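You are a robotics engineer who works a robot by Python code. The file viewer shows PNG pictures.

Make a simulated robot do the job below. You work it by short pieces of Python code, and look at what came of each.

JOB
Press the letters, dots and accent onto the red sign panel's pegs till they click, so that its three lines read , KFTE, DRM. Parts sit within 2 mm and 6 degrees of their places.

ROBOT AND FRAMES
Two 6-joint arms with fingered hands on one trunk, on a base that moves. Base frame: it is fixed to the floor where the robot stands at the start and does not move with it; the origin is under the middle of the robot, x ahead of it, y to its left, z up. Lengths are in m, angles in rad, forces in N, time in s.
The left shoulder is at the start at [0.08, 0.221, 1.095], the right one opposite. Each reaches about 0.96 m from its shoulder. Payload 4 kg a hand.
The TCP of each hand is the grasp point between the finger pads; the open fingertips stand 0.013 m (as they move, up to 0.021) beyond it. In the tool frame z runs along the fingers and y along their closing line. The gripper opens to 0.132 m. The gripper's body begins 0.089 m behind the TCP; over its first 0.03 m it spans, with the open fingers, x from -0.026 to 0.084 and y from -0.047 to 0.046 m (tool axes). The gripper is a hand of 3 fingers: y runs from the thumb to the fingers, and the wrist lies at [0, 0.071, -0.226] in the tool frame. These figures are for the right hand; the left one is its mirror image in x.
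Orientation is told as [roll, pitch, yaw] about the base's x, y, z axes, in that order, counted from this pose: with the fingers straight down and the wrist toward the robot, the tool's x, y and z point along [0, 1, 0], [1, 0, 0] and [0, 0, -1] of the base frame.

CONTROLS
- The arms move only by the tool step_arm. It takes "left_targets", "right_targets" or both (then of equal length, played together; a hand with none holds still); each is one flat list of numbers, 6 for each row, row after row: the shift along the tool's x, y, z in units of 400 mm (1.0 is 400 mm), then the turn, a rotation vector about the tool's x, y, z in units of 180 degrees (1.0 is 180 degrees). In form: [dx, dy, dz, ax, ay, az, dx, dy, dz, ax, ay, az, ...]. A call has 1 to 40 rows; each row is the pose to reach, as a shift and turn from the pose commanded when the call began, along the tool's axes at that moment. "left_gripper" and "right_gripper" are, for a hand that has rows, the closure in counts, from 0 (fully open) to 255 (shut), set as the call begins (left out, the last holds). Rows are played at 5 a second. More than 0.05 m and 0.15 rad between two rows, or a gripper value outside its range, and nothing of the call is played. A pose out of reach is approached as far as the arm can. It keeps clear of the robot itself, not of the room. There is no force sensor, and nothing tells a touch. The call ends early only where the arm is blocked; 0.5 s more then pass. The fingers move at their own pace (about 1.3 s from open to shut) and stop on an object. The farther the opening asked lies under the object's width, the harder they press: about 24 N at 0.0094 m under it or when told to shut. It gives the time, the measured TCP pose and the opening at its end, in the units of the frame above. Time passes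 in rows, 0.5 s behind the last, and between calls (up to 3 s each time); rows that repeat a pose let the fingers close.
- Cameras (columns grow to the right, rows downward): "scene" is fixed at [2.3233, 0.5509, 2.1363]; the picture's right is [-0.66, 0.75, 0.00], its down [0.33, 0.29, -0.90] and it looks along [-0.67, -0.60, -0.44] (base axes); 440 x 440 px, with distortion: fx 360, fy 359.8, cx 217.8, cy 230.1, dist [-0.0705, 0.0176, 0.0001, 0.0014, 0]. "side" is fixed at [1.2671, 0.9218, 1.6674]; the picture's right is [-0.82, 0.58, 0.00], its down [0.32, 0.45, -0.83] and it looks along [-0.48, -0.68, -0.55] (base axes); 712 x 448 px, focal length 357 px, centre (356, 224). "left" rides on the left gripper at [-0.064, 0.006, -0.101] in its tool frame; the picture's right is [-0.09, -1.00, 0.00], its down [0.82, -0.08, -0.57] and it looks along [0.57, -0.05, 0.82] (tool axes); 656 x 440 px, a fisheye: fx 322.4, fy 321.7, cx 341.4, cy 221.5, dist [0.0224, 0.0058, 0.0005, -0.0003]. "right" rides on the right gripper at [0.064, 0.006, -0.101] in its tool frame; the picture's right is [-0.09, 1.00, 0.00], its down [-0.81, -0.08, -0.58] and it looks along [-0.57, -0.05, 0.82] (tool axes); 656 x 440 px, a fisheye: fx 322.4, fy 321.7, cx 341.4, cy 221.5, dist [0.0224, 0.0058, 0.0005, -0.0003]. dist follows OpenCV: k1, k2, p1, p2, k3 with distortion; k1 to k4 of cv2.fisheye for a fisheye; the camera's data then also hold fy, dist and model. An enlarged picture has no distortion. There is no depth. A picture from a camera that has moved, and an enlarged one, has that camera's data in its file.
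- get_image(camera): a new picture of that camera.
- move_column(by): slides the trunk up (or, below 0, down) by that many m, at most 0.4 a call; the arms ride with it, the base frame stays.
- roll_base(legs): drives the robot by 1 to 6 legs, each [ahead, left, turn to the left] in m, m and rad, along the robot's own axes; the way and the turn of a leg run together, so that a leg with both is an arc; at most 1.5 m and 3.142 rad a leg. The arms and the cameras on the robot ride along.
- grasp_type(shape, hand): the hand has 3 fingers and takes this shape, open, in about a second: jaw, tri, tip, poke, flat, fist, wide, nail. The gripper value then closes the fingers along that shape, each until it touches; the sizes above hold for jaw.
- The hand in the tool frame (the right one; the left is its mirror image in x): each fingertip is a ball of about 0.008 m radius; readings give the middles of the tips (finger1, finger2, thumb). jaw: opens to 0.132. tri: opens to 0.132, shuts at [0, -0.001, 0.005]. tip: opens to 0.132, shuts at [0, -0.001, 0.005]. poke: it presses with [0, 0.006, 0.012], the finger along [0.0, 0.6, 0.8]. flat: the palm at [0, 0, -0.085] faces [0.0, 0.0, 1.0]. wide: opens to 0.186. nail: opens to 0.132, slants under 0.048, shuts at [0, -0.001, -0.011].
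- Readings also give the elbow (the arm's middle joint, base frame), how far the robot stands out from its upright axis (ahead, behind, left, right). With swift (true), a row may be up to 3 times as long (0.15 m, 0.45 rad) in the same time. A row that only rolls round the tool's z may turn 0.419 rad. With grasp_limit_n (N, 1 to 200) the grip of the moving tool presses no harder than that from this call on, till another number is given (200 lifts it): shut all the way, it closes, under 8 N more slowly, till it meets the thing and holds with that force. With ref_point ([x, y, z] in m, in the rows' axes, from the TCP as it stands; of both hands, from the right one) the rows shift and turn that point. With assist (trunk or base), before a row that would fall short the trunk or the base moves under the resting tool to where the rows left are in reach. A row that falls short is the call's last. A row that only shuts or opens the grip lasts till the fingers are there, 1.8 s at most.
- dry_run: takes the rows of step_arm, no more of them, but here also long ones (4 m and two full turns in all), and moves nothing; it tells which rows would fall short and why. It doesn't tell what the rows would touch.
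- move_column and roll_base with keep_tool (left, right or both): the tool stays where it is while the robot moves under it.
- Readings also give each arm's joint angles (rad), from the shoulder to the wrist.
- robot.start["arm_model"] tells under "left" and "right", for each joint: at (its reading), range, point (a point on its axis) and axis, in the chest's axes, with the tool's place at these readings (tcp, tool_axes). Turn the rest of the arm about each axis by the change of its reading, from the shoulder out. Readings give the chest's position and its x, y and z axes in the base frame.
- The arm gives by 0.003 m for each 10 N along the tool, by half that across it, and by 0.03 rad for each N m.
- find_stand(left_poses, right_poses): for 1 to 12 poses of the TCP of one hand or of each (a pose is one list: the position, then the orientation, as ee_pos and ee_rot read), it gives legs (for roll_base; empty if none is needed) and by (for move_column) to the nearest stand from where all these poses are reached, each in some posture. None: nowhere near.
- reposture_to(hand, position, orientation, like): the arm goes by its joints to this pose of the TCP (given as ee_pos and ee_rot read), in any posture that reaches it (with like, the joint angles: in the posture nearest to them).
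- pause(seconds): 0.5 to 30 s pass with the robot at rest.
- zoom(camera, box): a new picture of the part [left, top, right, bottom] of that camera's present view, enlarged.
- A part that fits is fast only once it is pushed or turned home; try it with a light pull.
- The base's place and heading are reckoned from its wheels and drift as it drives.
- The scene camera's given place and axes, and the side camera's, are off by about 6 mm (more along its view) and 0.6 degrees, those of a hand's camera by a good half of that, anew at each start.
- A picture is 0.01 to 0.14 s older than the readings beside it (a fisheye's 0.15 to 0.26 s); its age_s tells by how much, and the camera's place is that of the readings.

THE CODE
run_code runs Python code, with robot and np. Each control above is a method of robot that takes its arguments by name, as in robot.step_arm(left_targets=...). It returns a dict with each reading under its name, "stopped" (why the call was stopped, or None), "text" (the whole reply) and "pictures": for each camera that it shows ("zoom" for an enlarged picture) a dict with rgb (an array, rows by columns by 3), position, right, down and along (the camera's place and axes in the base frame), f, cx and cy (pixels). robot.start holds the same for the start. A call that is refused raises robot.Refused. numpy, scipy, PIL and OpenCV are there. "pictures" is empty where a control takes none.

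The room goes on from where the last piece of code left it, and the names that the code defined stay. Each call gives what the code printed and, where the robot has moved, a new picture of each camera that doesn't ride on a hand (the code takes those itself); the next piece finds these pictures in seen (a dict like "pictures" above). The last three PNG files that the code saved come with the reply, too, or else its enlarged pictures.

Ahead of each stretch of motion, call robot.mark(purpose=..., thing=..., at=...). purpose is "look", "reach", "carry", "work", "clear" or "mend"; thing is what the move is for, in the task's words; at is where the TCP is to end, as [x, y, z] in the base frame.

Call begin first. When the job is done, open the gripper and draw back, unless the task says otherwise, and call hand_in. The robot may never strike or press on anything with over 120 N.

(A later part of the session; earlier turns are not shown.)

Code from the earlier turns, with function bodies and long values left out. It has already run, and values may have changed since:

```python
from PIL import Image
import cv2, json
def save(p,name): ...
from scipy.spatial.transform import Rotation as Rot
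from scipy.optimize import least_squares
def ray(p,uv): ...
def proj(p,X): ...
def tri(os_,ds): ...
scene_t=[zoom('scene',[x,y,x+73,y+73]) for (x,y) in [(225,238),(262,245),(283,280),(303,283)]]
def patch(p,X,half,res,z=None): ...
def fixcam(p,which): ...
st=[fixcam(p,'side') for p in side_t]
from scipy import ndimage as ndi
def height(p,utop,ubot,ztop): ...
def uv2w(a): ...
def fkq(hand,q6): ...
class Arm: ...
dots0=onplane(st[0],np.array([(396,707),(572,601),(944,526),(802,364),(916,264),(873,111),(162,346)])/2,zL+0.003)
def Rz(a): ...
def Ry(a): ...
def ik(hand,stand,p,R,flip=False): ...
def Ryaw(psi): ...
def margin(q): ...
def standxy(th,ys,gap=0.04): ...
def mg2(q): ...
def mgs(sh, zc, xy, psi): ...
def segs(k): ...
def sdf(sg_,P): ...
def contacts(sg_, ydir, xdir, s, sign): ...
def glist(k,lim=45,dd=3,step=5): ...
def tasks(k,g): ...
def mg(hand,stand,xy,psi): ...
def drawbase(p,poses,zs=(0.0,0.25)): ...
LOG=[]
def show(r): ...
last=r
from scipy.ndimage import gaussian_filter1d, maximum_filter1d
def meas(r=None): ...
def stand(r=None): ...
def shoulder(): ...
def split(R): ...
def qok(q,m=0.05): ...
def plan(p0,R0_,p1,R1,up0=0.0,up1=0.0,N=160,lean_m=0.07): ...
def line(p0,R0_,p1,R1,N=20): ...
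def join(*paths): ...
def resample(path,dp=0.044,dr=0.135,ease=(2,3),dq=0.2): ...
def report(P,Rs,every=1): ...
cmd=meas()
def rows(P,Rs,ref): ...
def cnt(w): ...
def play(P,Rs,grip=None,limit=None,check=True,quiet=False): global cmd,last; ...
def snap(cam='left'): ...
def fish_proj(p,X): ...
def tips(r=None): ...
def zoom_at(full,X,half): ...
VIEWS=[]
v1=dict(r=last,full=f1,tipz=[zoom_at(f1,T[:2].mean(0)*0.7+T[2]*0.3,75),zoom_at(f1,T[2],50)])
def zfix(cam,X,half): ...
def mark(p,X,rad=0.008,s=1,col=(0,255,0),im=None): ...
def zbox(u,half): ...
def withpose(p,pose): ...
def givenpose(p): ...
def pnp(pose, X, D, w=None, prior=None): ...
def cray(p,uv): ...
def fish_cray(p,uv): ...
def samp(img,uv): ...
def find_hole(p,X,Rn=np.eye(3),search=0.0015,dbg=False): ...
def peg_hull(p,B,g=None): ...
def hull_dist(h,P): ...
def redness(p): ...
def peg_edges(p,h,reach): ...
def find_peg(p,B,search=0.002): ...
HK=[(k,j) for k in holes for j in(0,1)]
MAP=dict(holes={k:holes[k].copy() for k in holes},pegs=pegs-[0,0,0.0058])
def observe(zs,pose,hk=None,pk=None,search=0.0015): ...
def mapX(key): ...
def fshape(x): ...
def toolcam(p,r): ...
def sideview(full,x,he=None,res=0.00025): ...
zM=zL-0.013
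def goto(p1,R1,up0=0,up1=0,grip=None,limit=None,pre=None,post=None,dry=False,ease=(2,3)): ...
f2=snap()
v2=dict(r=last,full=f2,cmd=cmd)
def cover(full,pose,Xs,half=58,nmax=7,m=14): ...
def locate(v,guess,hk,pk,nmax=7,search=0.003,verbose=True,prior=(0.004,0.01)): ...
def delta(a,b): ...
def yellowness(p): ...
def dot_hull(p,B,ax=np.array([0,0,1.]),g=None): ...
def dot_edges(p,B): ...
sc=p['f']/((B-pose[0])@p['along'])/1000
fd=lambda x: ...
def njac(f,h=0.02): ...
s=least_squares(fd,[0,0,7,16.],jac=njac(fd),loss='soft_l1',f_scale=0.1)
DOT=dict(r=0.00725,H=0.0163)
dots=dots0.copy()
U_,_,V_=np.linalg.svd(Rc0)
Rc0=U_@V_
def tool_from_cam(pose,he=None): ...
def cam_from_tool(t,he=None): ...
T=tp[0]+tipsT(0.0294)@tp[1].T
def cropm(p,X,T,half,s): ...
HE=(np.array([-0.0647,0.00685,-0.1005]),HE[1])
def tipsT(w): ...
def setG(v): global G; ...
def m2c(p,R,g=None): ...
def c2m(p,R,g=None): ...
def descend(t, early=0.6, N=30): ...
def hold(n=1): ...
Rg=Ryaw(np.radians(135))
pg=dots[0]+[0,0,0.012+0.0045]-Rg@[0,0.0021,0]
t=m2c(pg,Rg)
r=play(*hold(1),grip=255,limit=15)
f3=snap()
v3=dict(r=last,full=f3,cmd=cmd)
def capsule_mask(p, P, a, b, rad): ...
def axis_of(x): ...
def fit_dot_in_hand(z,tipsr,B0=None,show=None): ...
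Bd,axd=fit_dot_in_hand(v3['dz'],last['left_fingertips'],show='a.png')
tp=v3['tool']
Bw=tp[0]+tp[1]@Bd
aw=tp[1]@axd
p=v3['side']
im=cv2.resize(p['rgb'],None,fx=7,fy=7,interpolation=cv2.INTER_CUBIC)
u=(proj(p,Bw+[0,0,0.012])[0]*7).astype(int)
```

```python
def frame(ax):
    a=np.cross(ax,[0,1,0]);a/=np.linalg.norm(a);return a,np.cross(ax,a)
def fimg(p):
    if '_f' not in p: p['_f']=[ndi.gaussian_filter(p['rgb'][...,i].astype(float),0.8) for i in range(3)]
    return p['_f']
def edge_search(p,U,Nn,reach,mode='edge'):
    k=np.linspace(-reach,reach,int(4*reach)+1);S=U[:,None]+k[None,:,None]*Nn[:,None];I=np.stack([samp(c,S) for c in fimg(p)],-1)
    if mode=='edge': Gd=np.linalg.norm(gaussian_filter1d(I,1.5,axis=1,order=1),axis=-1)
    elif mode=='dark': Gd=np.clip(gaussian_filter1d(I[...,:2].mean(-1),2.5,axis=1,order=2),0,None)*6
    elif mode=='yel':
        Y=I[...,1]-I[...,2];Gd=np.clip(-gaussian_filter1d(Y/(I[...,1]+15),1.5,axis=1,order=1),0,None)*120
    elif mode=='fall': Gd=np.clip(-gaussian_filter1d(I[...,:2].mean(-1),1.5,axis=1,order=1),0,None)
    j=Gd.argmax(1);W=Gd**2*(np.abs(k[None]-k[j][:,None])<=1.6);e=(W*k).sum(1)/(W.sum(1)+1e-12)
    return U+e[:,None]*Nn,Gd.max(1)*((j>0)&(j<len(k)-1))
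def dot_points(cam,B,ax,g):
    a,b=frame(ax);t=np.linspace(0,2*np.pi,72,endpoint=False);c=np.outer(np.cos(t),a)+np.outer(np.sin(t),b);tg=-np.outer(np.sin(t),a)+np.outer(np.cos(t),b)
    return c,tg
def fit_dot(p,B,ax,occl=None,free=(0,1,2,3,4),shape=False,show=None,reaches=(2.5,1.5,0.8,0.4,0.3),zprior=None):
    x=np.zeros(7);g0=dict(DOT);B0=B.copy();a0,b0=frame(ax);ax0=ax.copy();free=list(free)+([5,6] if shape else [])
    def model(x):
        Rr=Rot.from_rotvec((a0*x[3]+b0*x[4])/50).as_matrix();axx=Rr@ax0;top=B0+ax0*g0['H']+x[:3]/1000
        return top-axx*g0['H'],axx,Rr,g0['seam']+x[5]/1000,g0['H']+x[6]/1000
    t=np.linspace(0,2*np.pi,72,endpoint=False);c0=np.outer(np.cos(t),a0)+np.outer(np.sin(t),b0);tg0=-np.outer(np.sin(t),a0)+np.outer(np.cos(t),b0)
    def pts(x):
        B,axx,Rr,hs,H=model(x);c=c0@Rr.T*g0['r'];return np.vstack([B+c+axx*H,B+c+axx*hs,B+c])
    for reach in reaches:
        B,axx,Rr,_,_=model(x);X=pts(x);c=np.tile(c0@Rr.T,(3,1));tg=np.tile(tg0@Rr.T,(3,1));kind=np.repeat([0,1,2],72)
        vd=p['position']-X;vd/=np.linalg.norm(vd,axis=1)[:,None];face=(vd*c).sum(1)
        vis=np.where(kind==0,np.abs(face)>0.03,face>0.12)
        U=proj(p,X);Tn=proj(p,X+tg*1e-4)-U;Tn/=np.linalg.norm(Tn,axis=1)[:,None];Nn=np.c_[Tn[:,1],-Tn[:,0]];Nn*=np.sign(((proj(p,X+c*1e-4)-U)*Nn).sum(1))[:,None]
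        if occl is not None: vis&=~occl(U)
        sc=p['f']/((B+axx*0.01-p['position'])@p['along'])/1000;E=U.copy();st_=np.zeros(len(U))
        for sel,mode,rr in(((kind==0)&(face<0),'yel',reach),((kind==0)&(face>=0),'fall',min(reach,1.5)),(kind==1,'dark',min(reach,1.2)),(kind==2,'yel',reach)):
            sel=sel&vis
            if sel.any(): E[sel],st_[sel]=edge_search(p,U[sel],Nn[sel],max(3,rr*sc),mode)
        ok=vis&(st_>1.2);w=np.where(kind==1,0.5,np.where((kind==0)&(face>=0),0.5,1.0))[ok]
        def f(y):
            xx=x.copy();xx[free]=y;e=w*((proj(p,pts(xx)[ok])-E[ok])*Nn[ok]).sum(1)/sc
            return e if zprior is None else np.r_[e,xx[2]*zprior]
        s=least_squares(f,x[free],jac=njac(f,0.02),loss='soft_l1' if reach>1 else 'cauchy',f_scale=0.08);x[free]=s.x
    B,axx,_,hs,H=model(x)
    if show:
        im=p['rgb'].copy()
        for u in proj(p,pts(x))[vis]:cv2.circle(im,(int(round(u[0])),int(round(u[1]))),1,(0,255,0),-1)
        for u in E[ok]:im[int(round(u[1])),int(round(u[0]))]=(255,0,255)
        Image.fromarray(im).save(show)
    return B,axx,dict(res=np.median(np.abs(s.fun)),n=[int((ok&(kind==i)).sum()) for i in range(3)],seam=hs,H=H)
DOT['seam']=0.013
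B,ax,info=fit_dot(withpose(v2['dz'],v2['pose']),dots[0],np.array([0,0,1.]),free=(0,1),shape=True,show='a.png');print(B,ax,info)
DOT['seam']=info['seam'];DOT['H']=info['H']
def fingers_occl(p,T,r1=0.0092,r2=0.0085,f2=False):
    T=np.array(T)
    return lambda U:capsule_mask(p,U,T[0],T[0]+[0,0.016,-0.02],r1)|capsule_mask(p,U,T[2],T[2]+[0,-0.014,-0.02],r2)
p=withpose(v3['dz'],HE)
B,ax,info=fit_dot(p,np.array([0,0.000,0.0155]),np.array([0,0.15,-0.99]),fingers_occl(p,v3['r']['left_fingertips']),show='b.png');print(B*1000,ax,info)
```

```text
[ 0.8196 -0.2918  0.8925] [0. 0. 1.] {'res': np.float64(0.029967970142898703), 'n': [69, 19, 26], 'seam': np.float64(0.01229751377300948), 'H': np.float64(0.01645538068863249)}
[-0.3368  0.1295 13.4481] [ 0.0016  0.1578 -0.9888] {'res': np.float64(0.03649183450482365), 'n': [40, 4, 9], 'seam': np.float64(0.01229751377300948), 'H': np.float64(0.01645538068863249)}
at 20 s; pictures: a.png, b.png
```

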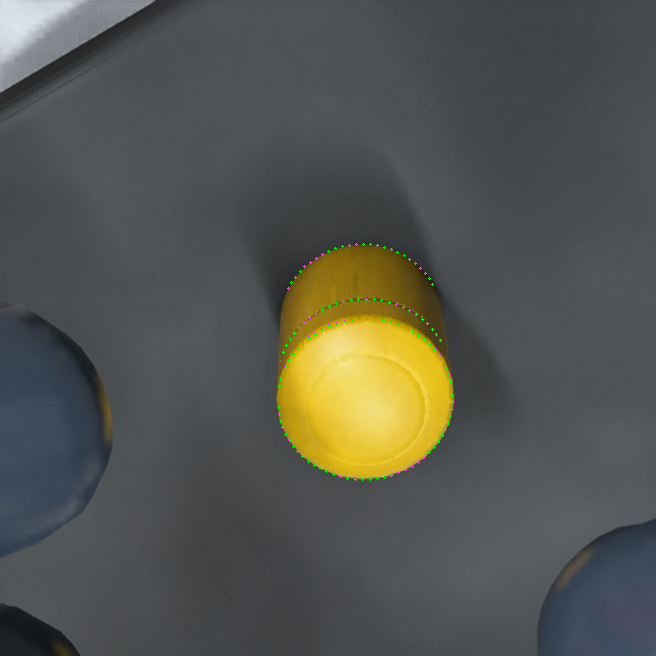

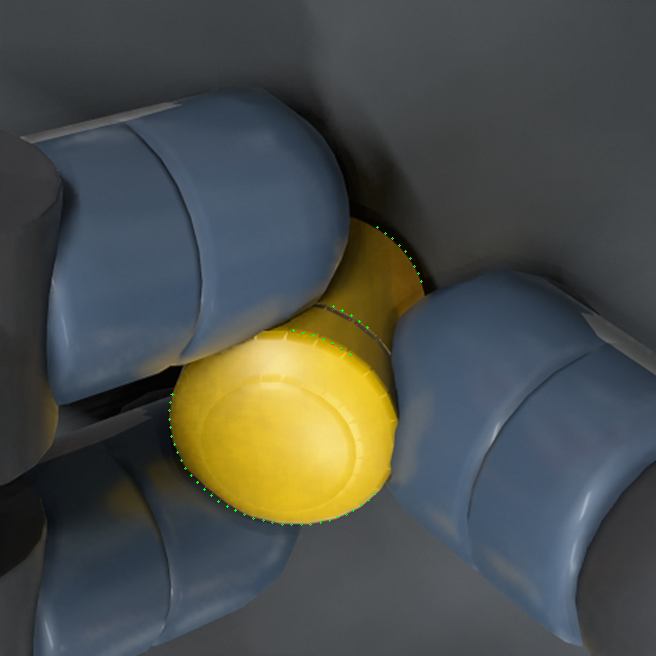

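```python
held=dict(B=B,ax=ax/np.linalg.norm(ax))
def align(a,b):
    v=np.cross(a,b);n=np.linalg.norm(v);return np.eye(3) if n<1e-9 else Rot.from_rotvec(v/n*np.arctan2(n,a@b)).as_matrix()
def dot_target(i,psi,h,frac=1.0):
    R=Ryaw(np.radians(psi));A=Rot.from_matrix(align(R@held['ax'],np.array([0,0,1.]))).as_rotvec();R=Rot.from_rotvec(A*frac).as_matrix()@R
    return MAP['pegs'][i]+[0,0,h]-R@held['B'],R
for i,psi in((15,145),(17,145),(4,145),(5,145),(24,144),(25,145),(30,145),(30,170),(30,178)):
    print(i,psi,ik('left',stand(),*m2c(*dot_target(i,psi,0))))
t=m2c(*dot_target(15,145,0.022))
robot.mark(purpose='carry',thing='dot',at=[float(x) for x in t[0]-[0,0,0.022]])
r=goto(*t,up0=0.07,up1=0.05);print(r['left_fingertips'])
def view():
    v=dict(r=last,full=snap(),cmd=cmd);VIEWS.append(v);return v
v=view();v['dz']=zbox((345,195),55)
pose=locate(v,cam_from_tool(c2m(*cmd)),[],range(35),nmax=7,search=0.005);setG(v)
p=withpose(v['dz'],HE)
B,ax,info=fit_dot(p,held['B'],held['ax'],fingers_occl(p,v['r']['left_fingertips']),show='b.png');print(B*1000,ax,info)
Image.fromarray(v['full']['rgb']).resize((1312,880),Image.LANCZOS).save('a.png')
tp=v['tool'];print('dot base - peg base mm',(tp[0]+tp[1]@B-MAP['pegs'][15])*1000,'axis',tp[1]@ax)
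```

```text
15 145 [ 1.62    0.2833  1.5509  0.4754 -1.567   2.11  ]
17 145 [ 1.6725  0.3246  1.4914  0.4886 -1.5745  2.0566]
4 145 [ 1.352   0.1554  1.7239  0.3898 -1.4996  2.3624]
5 145 [ 1.4175  0.1763  1.6968  0.4132 -1.5183  2.3023]
24 144 [ 1.5387  0.5325  1.1679  0.4632 -1.4194  2.1054]
25 145 [ 1.5852  0.5739  1.0987  0.4726 -1.4077  2.0667]
30 145 [ 1.3964  0.9715  0.3621  0.4807 -1.0205  2.0805]
30 170 [ 1.3794  0.8821  0.5393  0.2635 -0.9367  2.6196]
30 178 [ 1.3729  0.8704  0.562   0.1765 -0.9158  2.7992]
rows 11 stopped None t 22.8 pos [0.7369 0.0276 0.9366] err mm [0.4 2.1 3. ] rot err [-0.04 -0.03 -0.14] w 0.0056 chest 1.4401
[[-0.012, 0.0096, 0.0052], [0.0125, 0.0069, 0.0043], [0.0006, -0.0083, 0.0026]]
seen 17:0.09 18:0.09 23:0.08 24:0.06 25:0.06 2:0.11 3:0.22 4:0.04 5:0.13 16:0.05 19:0.12 7:0.10 9:0.03 0:0.12 1:0.14 2:0.09 4:0.06
tool in map [0.7338 0.0347 0.9417] yaw 144.82 lean [4.99 7.3 ] cmd-map mm [ 2.7 -9.2 -8.1] [0.18 0.12 0.27]
[-0.0497  1.8317 12.079 ] [-0.0903  0.1344 -0.9868] {'res': np.float64(0.01433135287108478), 'n': [39, 0, 10], 'seam': np.float64(0.01229751377300948), 'H': np.float64(0.01645538068863249)}
dot base - peg base mm [ 0.7845 -2.1815 25.4414] axis [0.0687 0.0647 0.9955]
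at 23 s; pictures: scene, side, b.png, a.png
```

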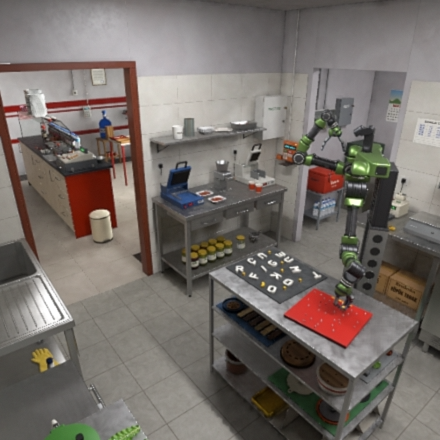

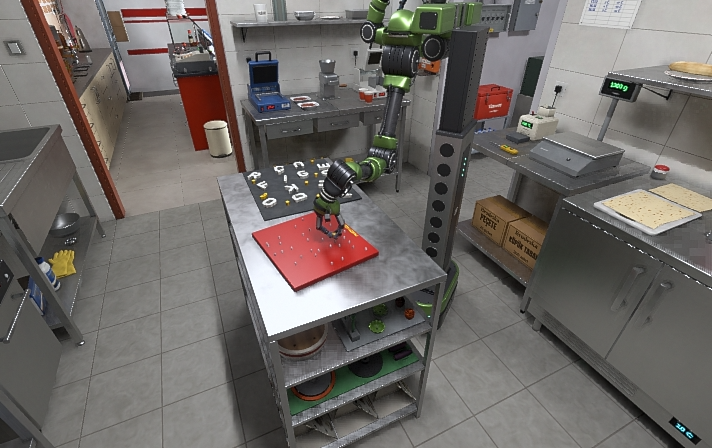

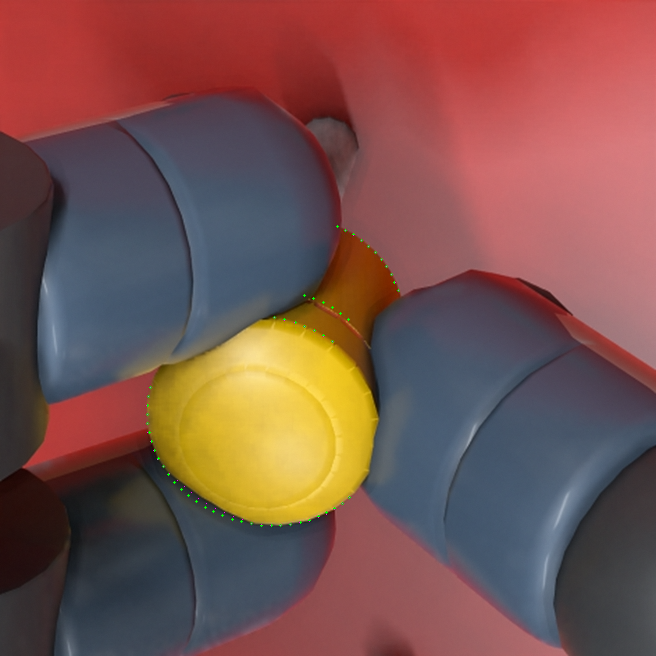

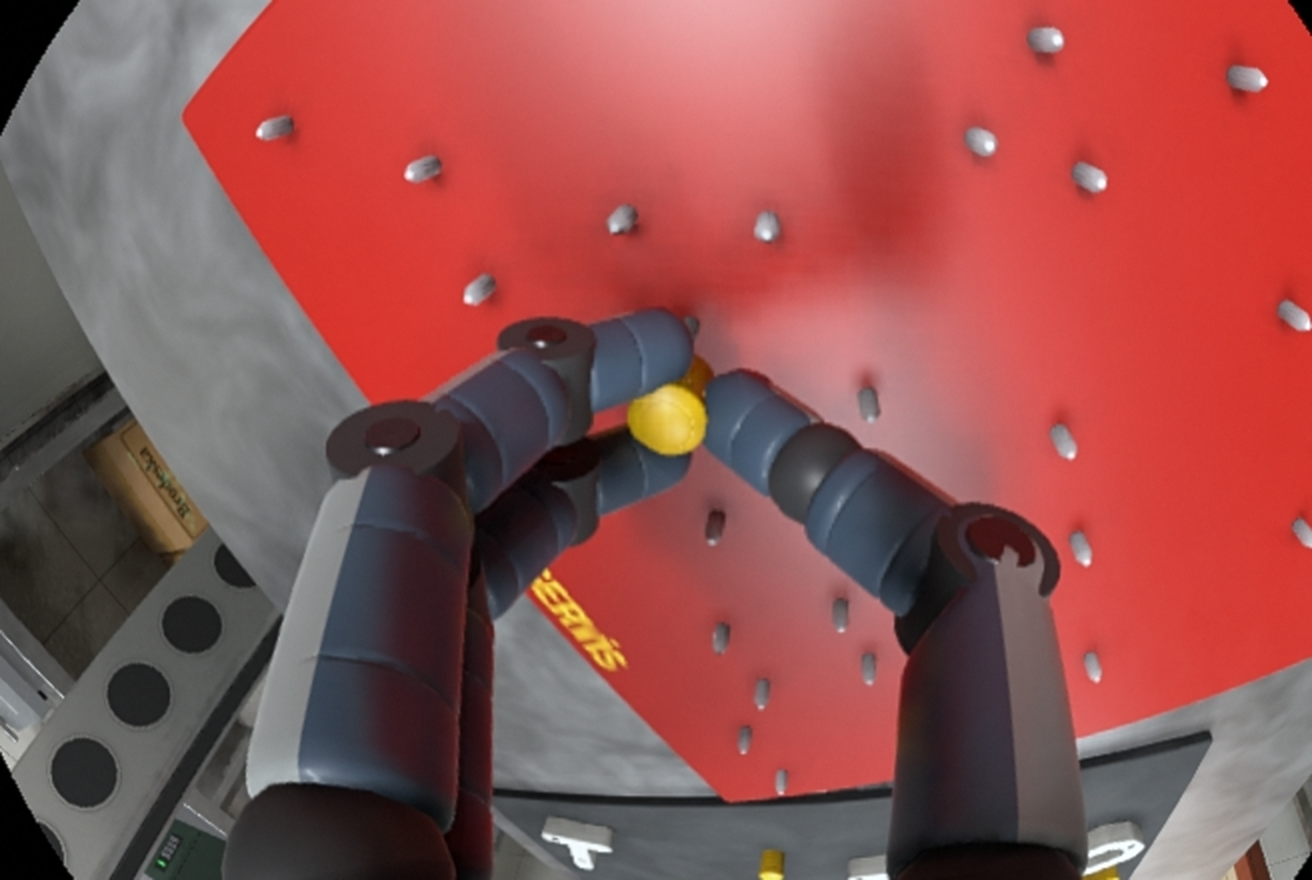

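```python
def overlay(p,curves,X,half,s,cols=None):
    im=cv2.resize(np.clip((p['rgb']/255.)**0.8*255,0,255).astype(np.uint8),None,fx=s,fy=s,interpolation=cv2.INTER_CUBIC)
    for i,c in enumerate(curves): cv2.polylines(im,[(((c+0.5)*s-0.5)*16).astype(np.int32)],True,(0,255,0) if cols is None else cols[i],1,cv2.LINE_AA,4)
    u=((proj(p,X)[0]+0.5)*s).astype(int);h=half*s;im=cv2.copyMakeBorder(im,h,h,h,h,0);return im[u[1]:u[1]+2*h,u[0]:u[0]+2*h]
Bw=tp[0]+tp[1]@B;aw=tp[1]@ax
v['side']=zfix('side',Bw,37);v['scene']=zfix('scene',Bw,36)
Image.fromarray(np.hstack([overlay(v[c],[dot_hull(v[c],Bw,aw)]+[peg_hull(v[c],MAP['pegs'][i]) for i in(15,17,18,13,16)],Bw,h,s) for c,h,s in(('side',48,8),('scene',32,12))])).save('a.png')
```

```text
at 23 s; pictures: a.png
```

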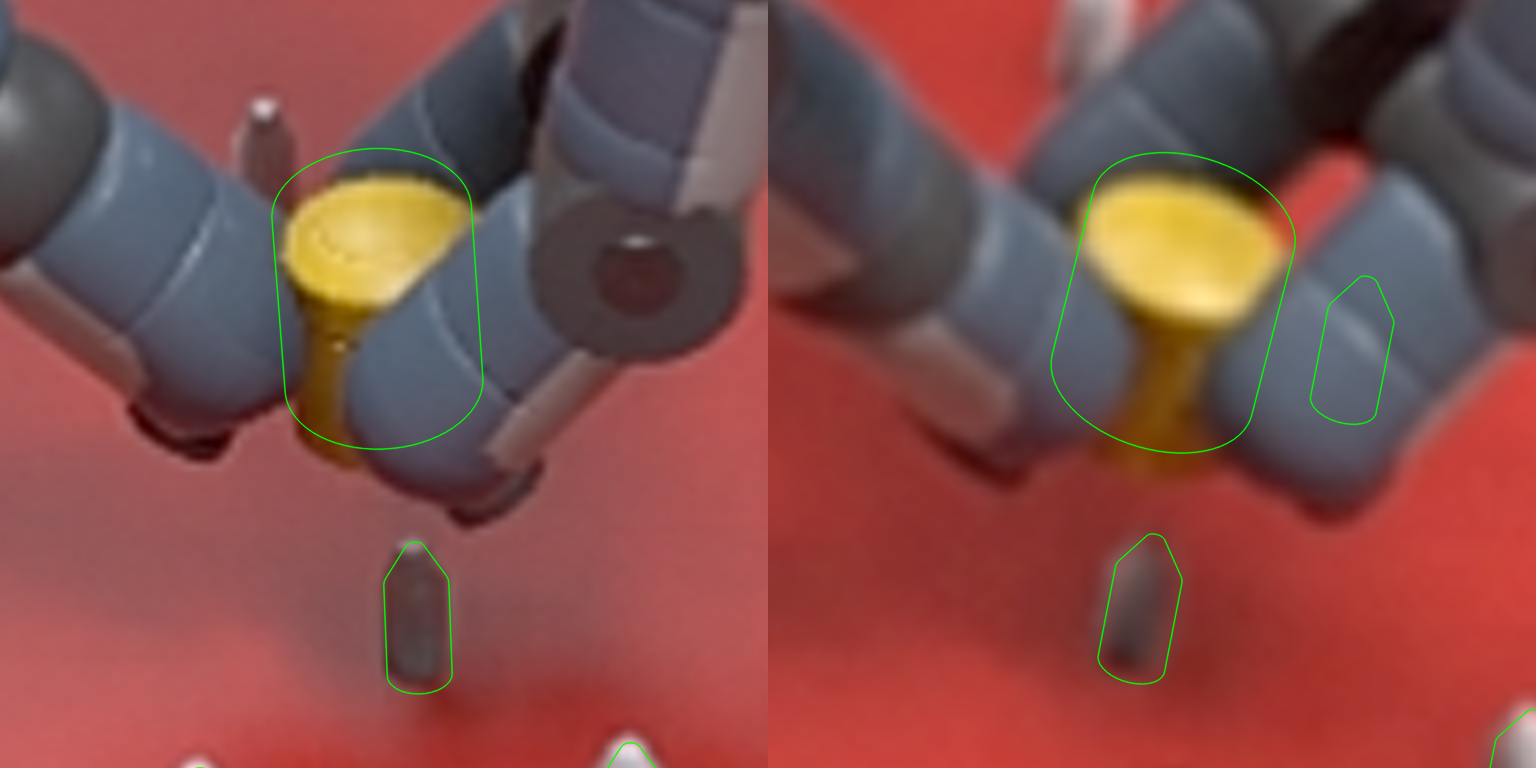

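```python
def finger_caps(tool,T):
    T=np.array(T);w=T[:2,1].mean()-T[2,1]-0.016;sl=np.radians(np.interp(w,[0,0.03,0.06,0.13],[42,33,22,-12]));caps=[]
    for i,sg in enumerate((1,1,-1)):
        k1=T[i]+0.026*np.array([0,sg*np.sin(sl),-np.cos(sl)]);s2=sl-np.radians(12);k2=k1+0.030*np.array([0,sg*np.sin(s2),-np.cos(s2)]);k3=np.array([T[i][0],sg*0.025,-0.095])
        caps+=[(T[i],k1,0.0085),(k1,k2,0.0108),(k2,k3,0.012)]
    return [(tool[0]+tool[1]@a,tool[0]+tool[1]@b,r) for a,b,r in caps]
def occluded(cam,X,caps,pad=0.0005):
    d=X-cam;L=np.linalg.norm(d,axis=1);d=d/L[:,None];out=np.zeros(len(X),bool)
    for a,b,r in caps:
        for t in np.linspace(0,1,10):
            c=a+t*(b-a)-cam;al=d@c;pd=np.linalg.norm(c-al[:,None]*d,axis=1)
            out|=(pd<r+pad)&(al-np.sqrt(np.clip((r+pad)**2-pd**2,0,None))<L)
    return out
def fit_dot_mv(ps,B,ax,caps=(),free=(0,1,2,3,4),reaches=(2.5,1.8,1.0,0.6,0.5),show=None,radius=False):
    x=np.zeros(6);g0=dict(DOT);B0=B.copy();ax0=ax/np.linalg.norm(ax);a0,b0=frame(ax0);free=list(free)+([5] if radius else [])
    t=np.linspace(0,2*np.pi,72,endpoint=False);c0=np.outer(np.cos(t),a0)+np.outer(np.sin(t),b0);tg0=-np.outer(np.sin(t),a0)+np.outer(np.cos(t),b0);kind=np.repeat([0,2],72)
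    def model(x):
        Rr=Rot.from_rotvec((a0*x[3]+b0*x[4])/50).as_matrix();axx=Rr@ax0;return B0+ax0*g0['H']+x[:3]/1000-axx*g0['H'],axx,Rr
    def pts(x):
        B,axx,Rr=model(x);c=c0@Rr.T*(g0['r']+x[5]/1000);return np.vstack([B+c+axx*g0['H'],B+c])
    for reach in reaches:
        B,axx,Rr=model(x);X=pts(x);c=np.tile(c0@Rr.T,(2,1));tg=np.tile(tg0@Rr.T,(2,1));data=[]
        for p in ps:
            vd=p['position']-X;vd/=np.linalg.norm(vd,axis=1)[:,None];face=(vd*c).sum(1);sc=p['f']/((B+axx*0.01-p['position'])@p['along'])/1000
            vis=np.where(kind==0,np.abs(face)>0.03,face>0.15)&~occluded(p['position'],X,caps,0.0003 if sc>4 else 0.0)
            U=proj(p,X);Tn=proj(p,X+tg*1e-4)-U;Tn/=np.linalg.norm(Tn,axis=1)[:,None];Nn=np.c_[Tn[:,1],-Tn[:,0]];Nn*=np.sign(((proj(p,X+c*1e-4)-U)*Nn).sum(1))[:,None]
            E=U.copy();st_=np.zeros(len(U))
            for sel,mode,rr in(((kind==0)&(face<0),'yel' if sc>4 else 'fall',reach),((kind==0)&(face>=0),'fall',min(reach,1.5) if sc>4 else reach),(kind==2,'yel',reach)):
                sel=sel&vis
                if sel.any(): E[sel],st_[sel]=edge_search(p,U[sel],Nn[sel],max(2,rr*sc),mode)
            ok=vis&(st_>1.0);w=np.where((kind==0)&(face>=0),0.5,1.0)*(1 if sc>4 else (0.45 if sc>1.2 else 0.3))
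            data.append((p,ok,E,Nn,sc,w))
        def f(y):
            xx=x.copy();xx[free]=y;Xx=pts(xx)
            return np.concatenate([w[ok]*((proj(p,Xx[ok])-E[ok])*Nn[ok]).sum(1)/sc for p,ok,E,Nn,sc,w in data]+[xx[3:5]*0.002])
        s=least_squares(f,x[free],jac=njac(f,0.02),loss='soft_l1' if reach>0.9 else 'cauchy',f_scale=0.12);x[free]=s.x
    B,axx,_=model(x)
    if show:
        ims=[]
        for p,ok,E,Nn,sc,w in data:
            s_=max(1,int(round(14/sc)));im=cv2.resize(np.clip((p['rgb']/255.)**0.8*255,0,255).astype(np.uint8),None,fx=s_,fy=s_,interpolation=cv2.INTER_CUBIC);q=lambda u:tuple(int(round(a)) for a in(u+0.5)*s_-0.5)
            for u in proj(p,pts(x)):cv2.circle(im,q(u),1,(0,255,0),-1)
            for u in E[ok]:cv2.circle(im,q(u),1,(255,0,255),-1)
            u=q(proj(p,B+axx*0.006)[0]);h=230;im=cv2.copyMakeBorder(im,h,h,h,h,0);ims.append(im[u[1]:u[1]+2*h,u[0]:u[0]+2*h])
        Image.fromarray(np.hstack(ims)).save(show)
    return B,axx,dict(res=round(float(np.median(np.abs(s.fun))),3),n=[(int((d[1]&(kind==0)).sum()),int((d[1]&(kind==2)).sum())) for d in data],dr=round(x[5],2))
caps=finger_caps(tp,v['r']['left_fingertips'])
ps=[withpose(v['dz'],v['pose']),v['side'],v['scene']]
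for rad in(True,False):
    Bm,am,info=fit_dot_mv(ps,Bw+0.0015*ps[0]['along'],aw,caps,show='a.png',radius=rad)
    print('rel peg',(Bm-MAP['pegs'][15])*1000,am,info,'in tool',tp[1].T@(Bm-tp[0])*1000,tp[1].T@am)
```

```text
rel peg [-1.1361 -3.8143 21.1959] [0.0614 0.0428 0.9972] {'res': 0.027, 'n': [(22, 9), (18, 12), (29, 21)], 'dr': np.float64(0.36)} in tool [ 2.3821  1.8005 16.3759] [-0.0682  0.1281 -0.9894]
rel peg [-0.6584 -3.5339 21.4915] [0.0435 0.0714 0.9965] {'res': 0.043, 'n': [(23, 10), (21, 12), (30, 20)], 'dr': np.float64(0.0)} in tool [ 1.8783  1.6198 16.0476] [-0.0813  0.1586 -0.984 ]
at 23 s; pictures: a.png
```

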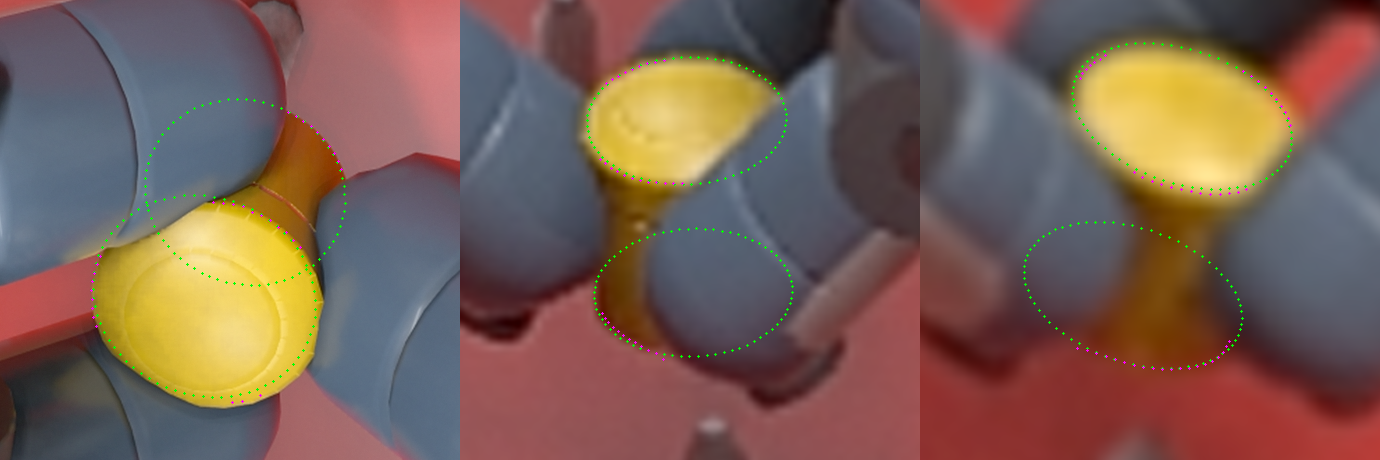

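```python
def occluded(cam,X,caps,pad=0.0005):
    d=X-cam;L=np.linalg.norm(d,axis=1);d=d/L[:,None];out=np.zeros(len(X),bool)
    for a,b,r in caps:
        for t in np.linspace(0,1,10):
            c=a+t*(b-a)-cam;al=d@c;pd=np.linalg.norm(c-al[:,None]*d,axis=1)
            out|=(pd<r+pad)&(al<L+0.003)
    return out
for rad in(True,False):
    Bm,am,info=fit_dot_mv(ps,Bw+0.0025*ps[0]['along'],aw,caps,show='a.png',radius=rad)
    print('rel peg',(Bm-MAP['pegs'][15])*1000,am,info,'in tool',tp[1].T@(Bm-tp[0])*1000,tp[1].T@am)
B2,a2_,info=fit_dot_mv(ps[1:],Bm,am,caps);print('fixed only',(B2-MAP['pegs'][15])*1000,a2_,info)
B2,a2_,info=fit_dot_mv(ps[:1],Bm,am,caps);print('hand only',(B2-MAP['pegs'][15])*1000,a2_,info)
```

```text
rel peg [-1.2265 -3.8968 20.9324] [0.0581 0.0402 0.9975] {'res': 0.039, 'n': [(27, 9), (24, 12), (44, 21)], 'dr': np.float64(0.36)} in tool [ 2.501   1.7861 16.6406] [-0.0642  0.1293 -0.9895]
rel peg [-0.7132 -3.4952 21.4006] [0.0483 0.0654 0.9967] {'res': 0.042, 'n': [(32, 10), (34, 12), (43, 20)], 'dr': np.float64(0.0)} in tool [ 1.8781  1.6722 16.1477] [-0.0791  0.1514 -0.9853]
fixed only [-0.9716 -3.4252 21.5374] [0.081  0.089  0.9927] {'res': 0.019, 'n': [(35, 11), (41, 21)], 'dr': np.float64(0.0)}
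hand only [ 0.7271 -2.32   25.2062] [0.0634 0.0664 0.9958] {'res': 0.03, 'n': [(59, 9)], 'dr': np.float64(0.0)}
at 23 s; pictures: a.png
```

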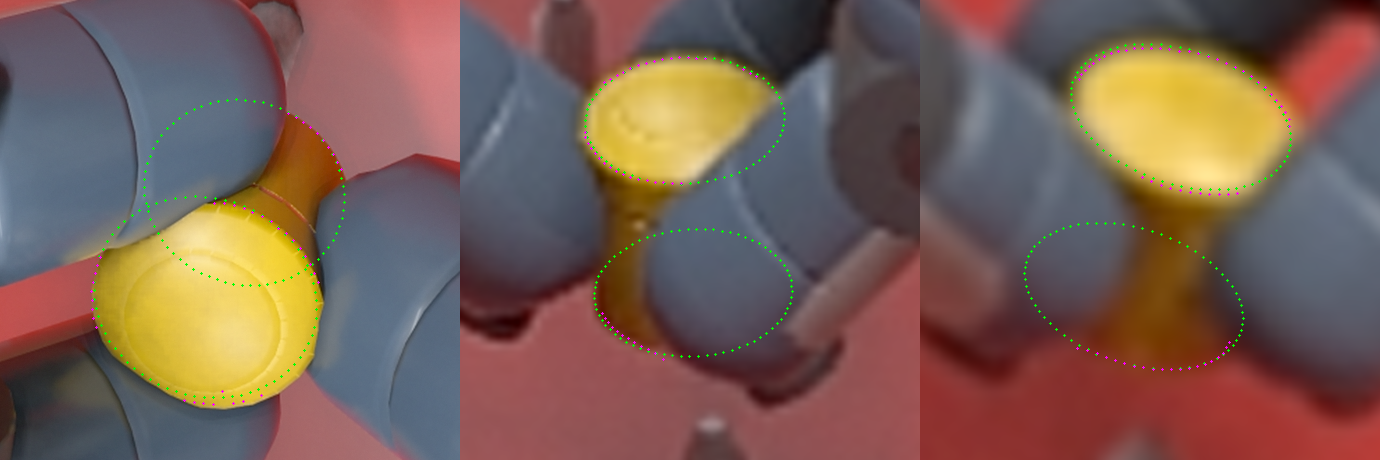

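```python
vold=v
v=view();v['dz']=zbox((345,195),55)
pose=locate(v,vold['pose'],[],range(35),nmax=7,search=0.005);setG(v);tp=v['tool']
print('given pos',v['full']['position'],vold['full']['position'],v['full']['age_s'])
v['side']=zfix('side',Bw,37);v['scene']=zfix('scene',Bw,36)
caps=finger_caps(tp,v['r']['left_fingertips']);ps=[withpose(v['dz'],v['pose']),v['side'],v['scene']]
B2,a2_,info=fit_dot_mv(ps[1:],Bm,am,caps);print('fixed only',(B2-MAP['pegs'][15])*1000,a2_,info)
B2,a2_,info=fit_dot_mv(ps[:1],Bm,am,caps);print('hand only',(B2-MAP['pegs'][15])*1000,a2_,info,tp[1].T@(B2-tp[0])*1000)
T=tp[0]+np.array(v['r']['left_fingertips'])@tp[1].T
Image.fromarray(np.hstack([cropm(v['side'],T.mean(0),T,55,7),cropm(v['scene'],T.mean(0),T,35,11)])).save('a.png')
Image.fromarray(np.hstack([vold['dz']['rgb'],v['dz']['rgb']])).save('b.png')
```

```text
seen 23:0.11 24:0.09 25:0.08 2:0.13 3:0.22 4:0.05 5:0.07 18:0.05 16:0.02 17:0.06 19:0.05 20:0.08 7:0.05 9:0.02
tool in map [0.7339 0.0347 0.9418] yaw 144.77 lean [4.99 7.42] cmd-map mm [ 2.6 -9.2 -8.2] [ 0.19 -0.01  0.32]
given pos [0.7806 0.0739 1.0365] [0.7806 0.0739 1.0365] 0.202
fixed only [-0.9778 -3.4635 21.5555] [0.0816 0.0934 0.9923] {'res': 0.02, 'n': [(35, 12), (41, 20)], 'dr': np.float64(0.0)}
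hand only [ 0.8316 -2.2826 25.3213] [0.0658 0.0668 0.9956] {'res': 0.028, 'n': [(59, 9)], 'dr': np.float64(0.0)} [ 0.0865  1.7651 12.2854]
at 23 s; pictures: a.png, b.png
```

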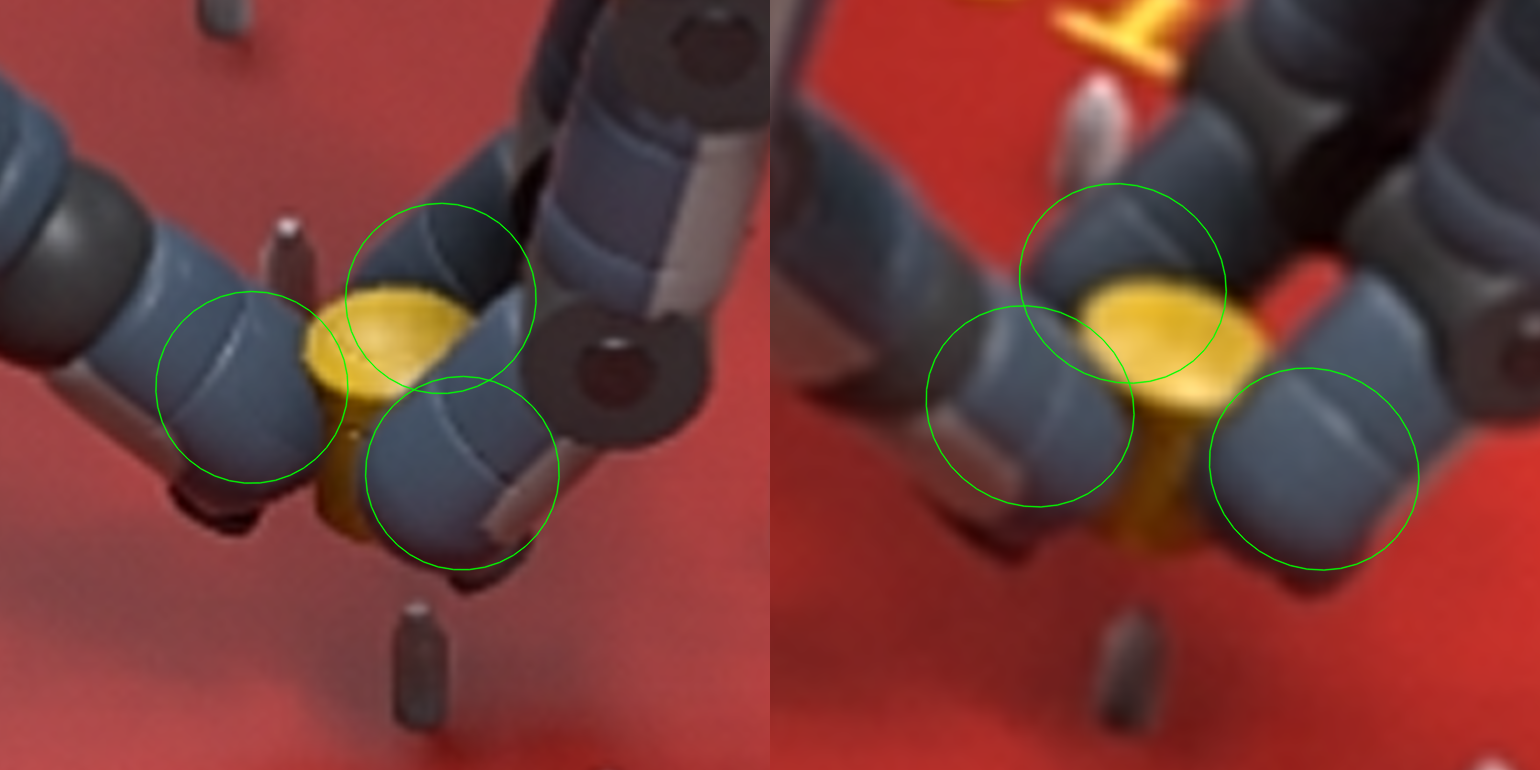

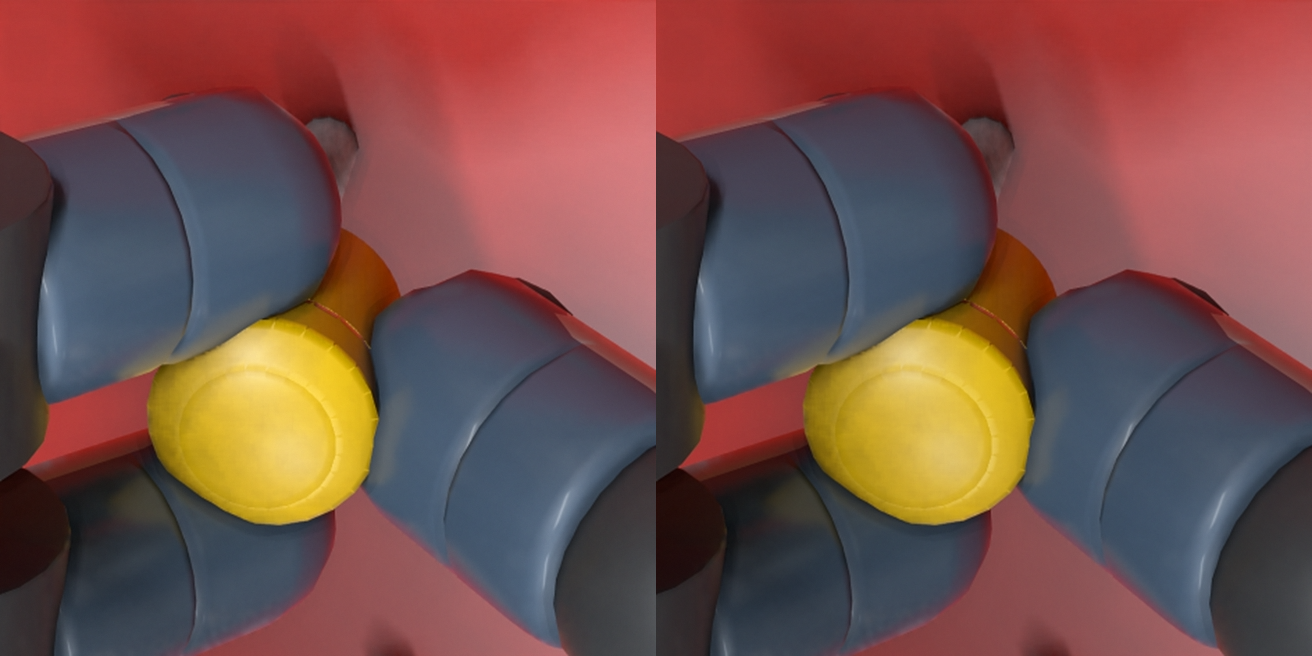

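```python
zP=MAP['pegs'][0,2];Xt=np.array([0.650,-0.040,zP])
zt=withpose(zoom_at(withpose(v['full'],v['pose']),Xt,55),v['pose'])
ims=[patch(p,Xt,0.03,0.00012)[0] for p in(zt,st[2],sc[2] if isinstance(sc,list) else fixcam(scene_t[2],'scene'))]
for im in ims: im[::50]=255;im[:,::50]=255
Image.fromarray(np.hstack(ims)).save('a.png')
tl=[]
for o in v['ob']:
    p=withpose(o[4],v['pose']);B_=MAP['pegs'][o[0][1]];sc_=p['f']/((B_-p['position'])@p['along'])/1000;s_=max(1,int(round(18/sc_)))
    im=overlay(p,[peg_hull(p,B_)],B_+[0,0,0.006],int(150/s_),s_);tl.append(cv2.resize(im,(300,300)))
tl+=[tl[0]*0]*(15-len(tl))
Image.fromarray(np.vstack([np.hstack(tl[i*5:i*5+5]) for i in range(3)])).save('b.png')
```

```text
at 23 s; pictures: a.png, b.png
```

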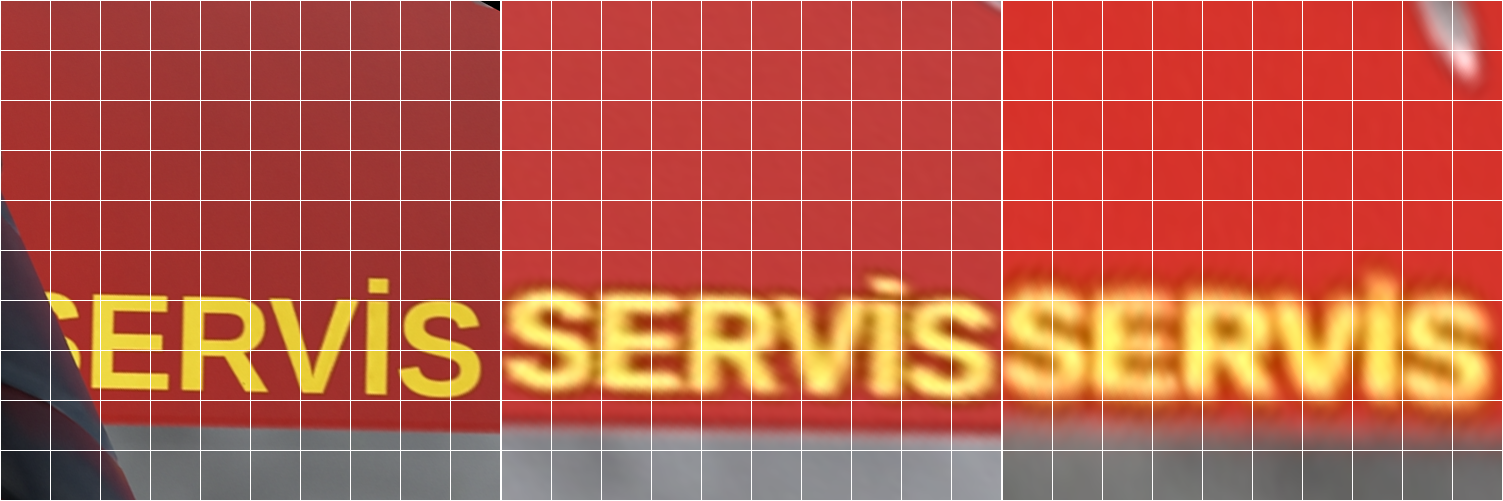

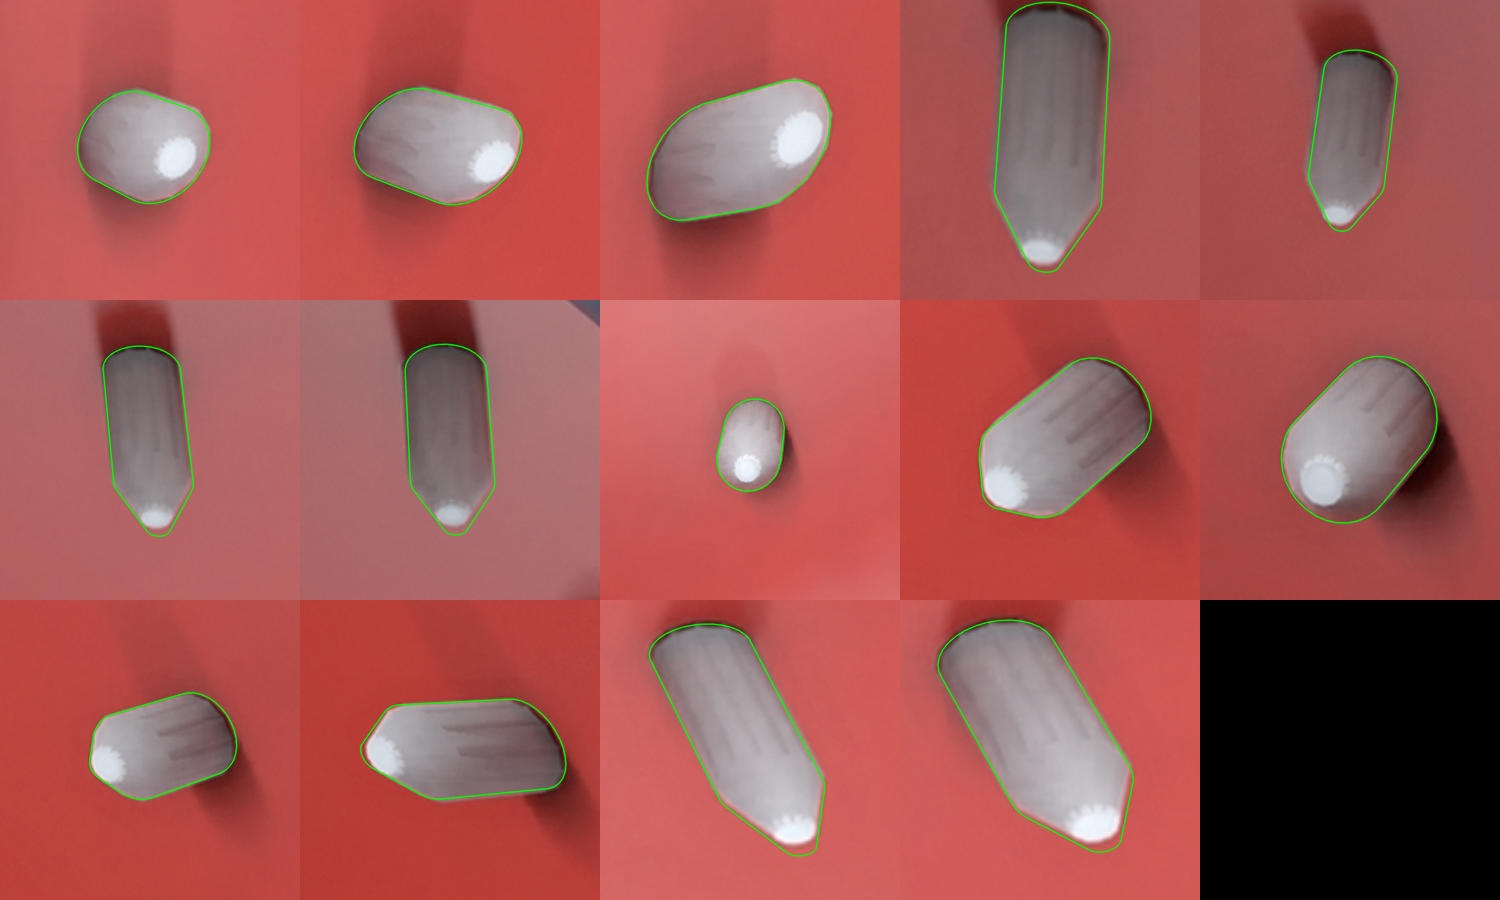

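```python
zk=withpose(zbox((235,190),60),v['pose'])
Xk=tp[0]+tp[1]@np.array([-0.021,0.035,-0.03])
def plain(p,X,half,s):
    u=proj(p,X)[0];o=np.round(u-half).astype(int);im=p['rgb'][o[1]:o[1]+2*half,o[0]:o[0]+2*half]
    return cv2.resize(np.clip((im/255.)**0.6*255,0,255).astype(np.uint8),None,fx=s,fy=s,interpolation=cv2.INTER_CUBIC),o
a,oa=plain(v['side'],Xk,48,8);b,ob_=plain(v['scene'],Xk,32,12);print(oa,ob_)
Image.fromarray(np.hstack([a,b])).save('a.png');Image.fromarray(np.clip((zk['rgb']/255.)**0.6*255,0,255).astype(np.uint8)).save('b.png')
```

```text
[344 127] [222 165]
at 23 s; pictures: a.png, b.png
```

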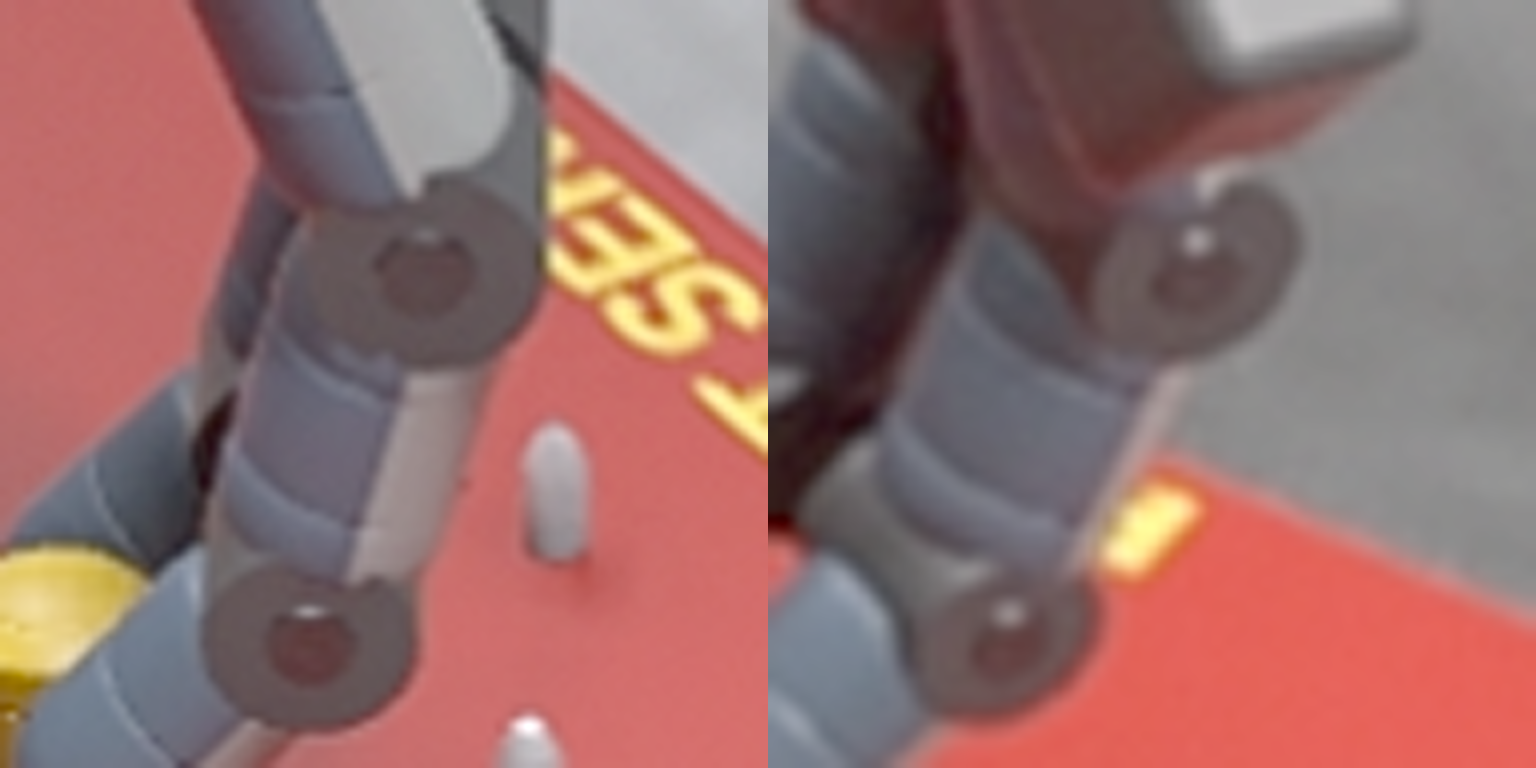

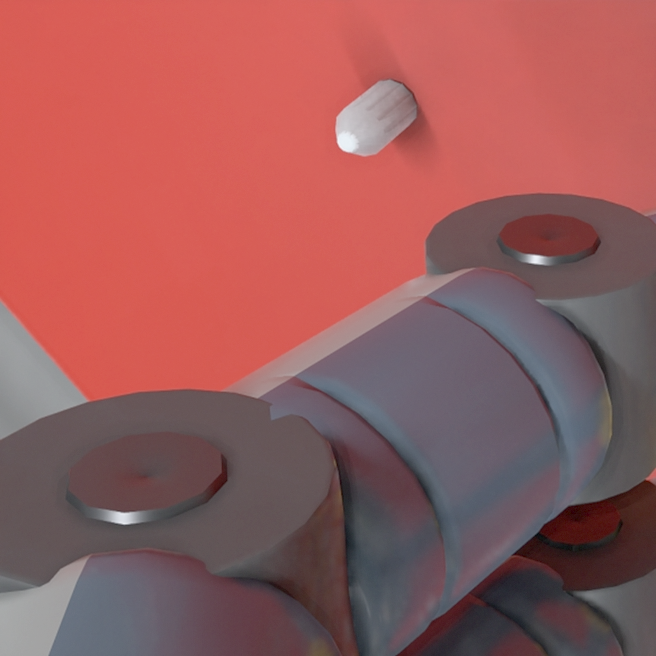

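```python
cs=[zk,v['side'],v['scene']]
for nm,uh,us,uc in(('distal',(548,234),(311,648),(1009-768,646)),('middle',(146,472),(426,275),(1195-768,273))):
    us=oa+(np.array(us)+0.5)/8-0.5;uc=ob_+(np.array(uc)+0.5)/12-0.5
    ds=[ray(c,u)[0] for c,u in zip(cs,(uh,us,uc))];os_=[c['position'] for c in cs]
    for sel in([0,1,2],[0,1],[0,2],[1,2]):
        X,e=tri([os_[i] for i in sel],[ds[i] for i in sel]);print(nm,sel,(tp[1].T@(X-tp[0])*1000).round(2),np.round(np.array(e)*1000,2))
for vv in(v2,v3,v):print(vv['r']['left_fingertips'])
```

```text
distal [0, 1, 2] [-18.25  25.04  -6.69] [0.19 0.19 0.28]
distal [0, 1] [-18.37  25.08  -7.03] [0.08 0.08]
distal [0, 2] [-17.68  25.41  -5.73] [0. 0.]
distal [1, 2] [-18.43  24.92  -6.77] [0.21 0.21]
middle [0, 1, 2] [-18.9   39.02 -37.95] [0.56 0.19 0.38]
middle [0, 1] [-19.14  39.11 -38.33] [0.35 0.35]
middle [0, 2] [-16.01  41.01 -34.69] [0.32 0.32]
middle [1, 2] [-18.86  38.82 -37.7 ] [0.09 0.09]
[[-0.0112, 0.0234, 0.0054], [0.0117, 0.0222, 0.0045], [-0.0001, -0.024, 0.004]]
[[-0.0122, 0.0074, 0.0051], [0.0117, 0.0089, 0.0049], [-0.0002, -0.0101, 0.002]]
[[-0.012, 0.0096, 0.0052], [0.0125, 0.0069, 0.0043], [0.0006, -0.0083, 0.0026]]
at 23 s; pictures: none, as the robot has not moved
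```

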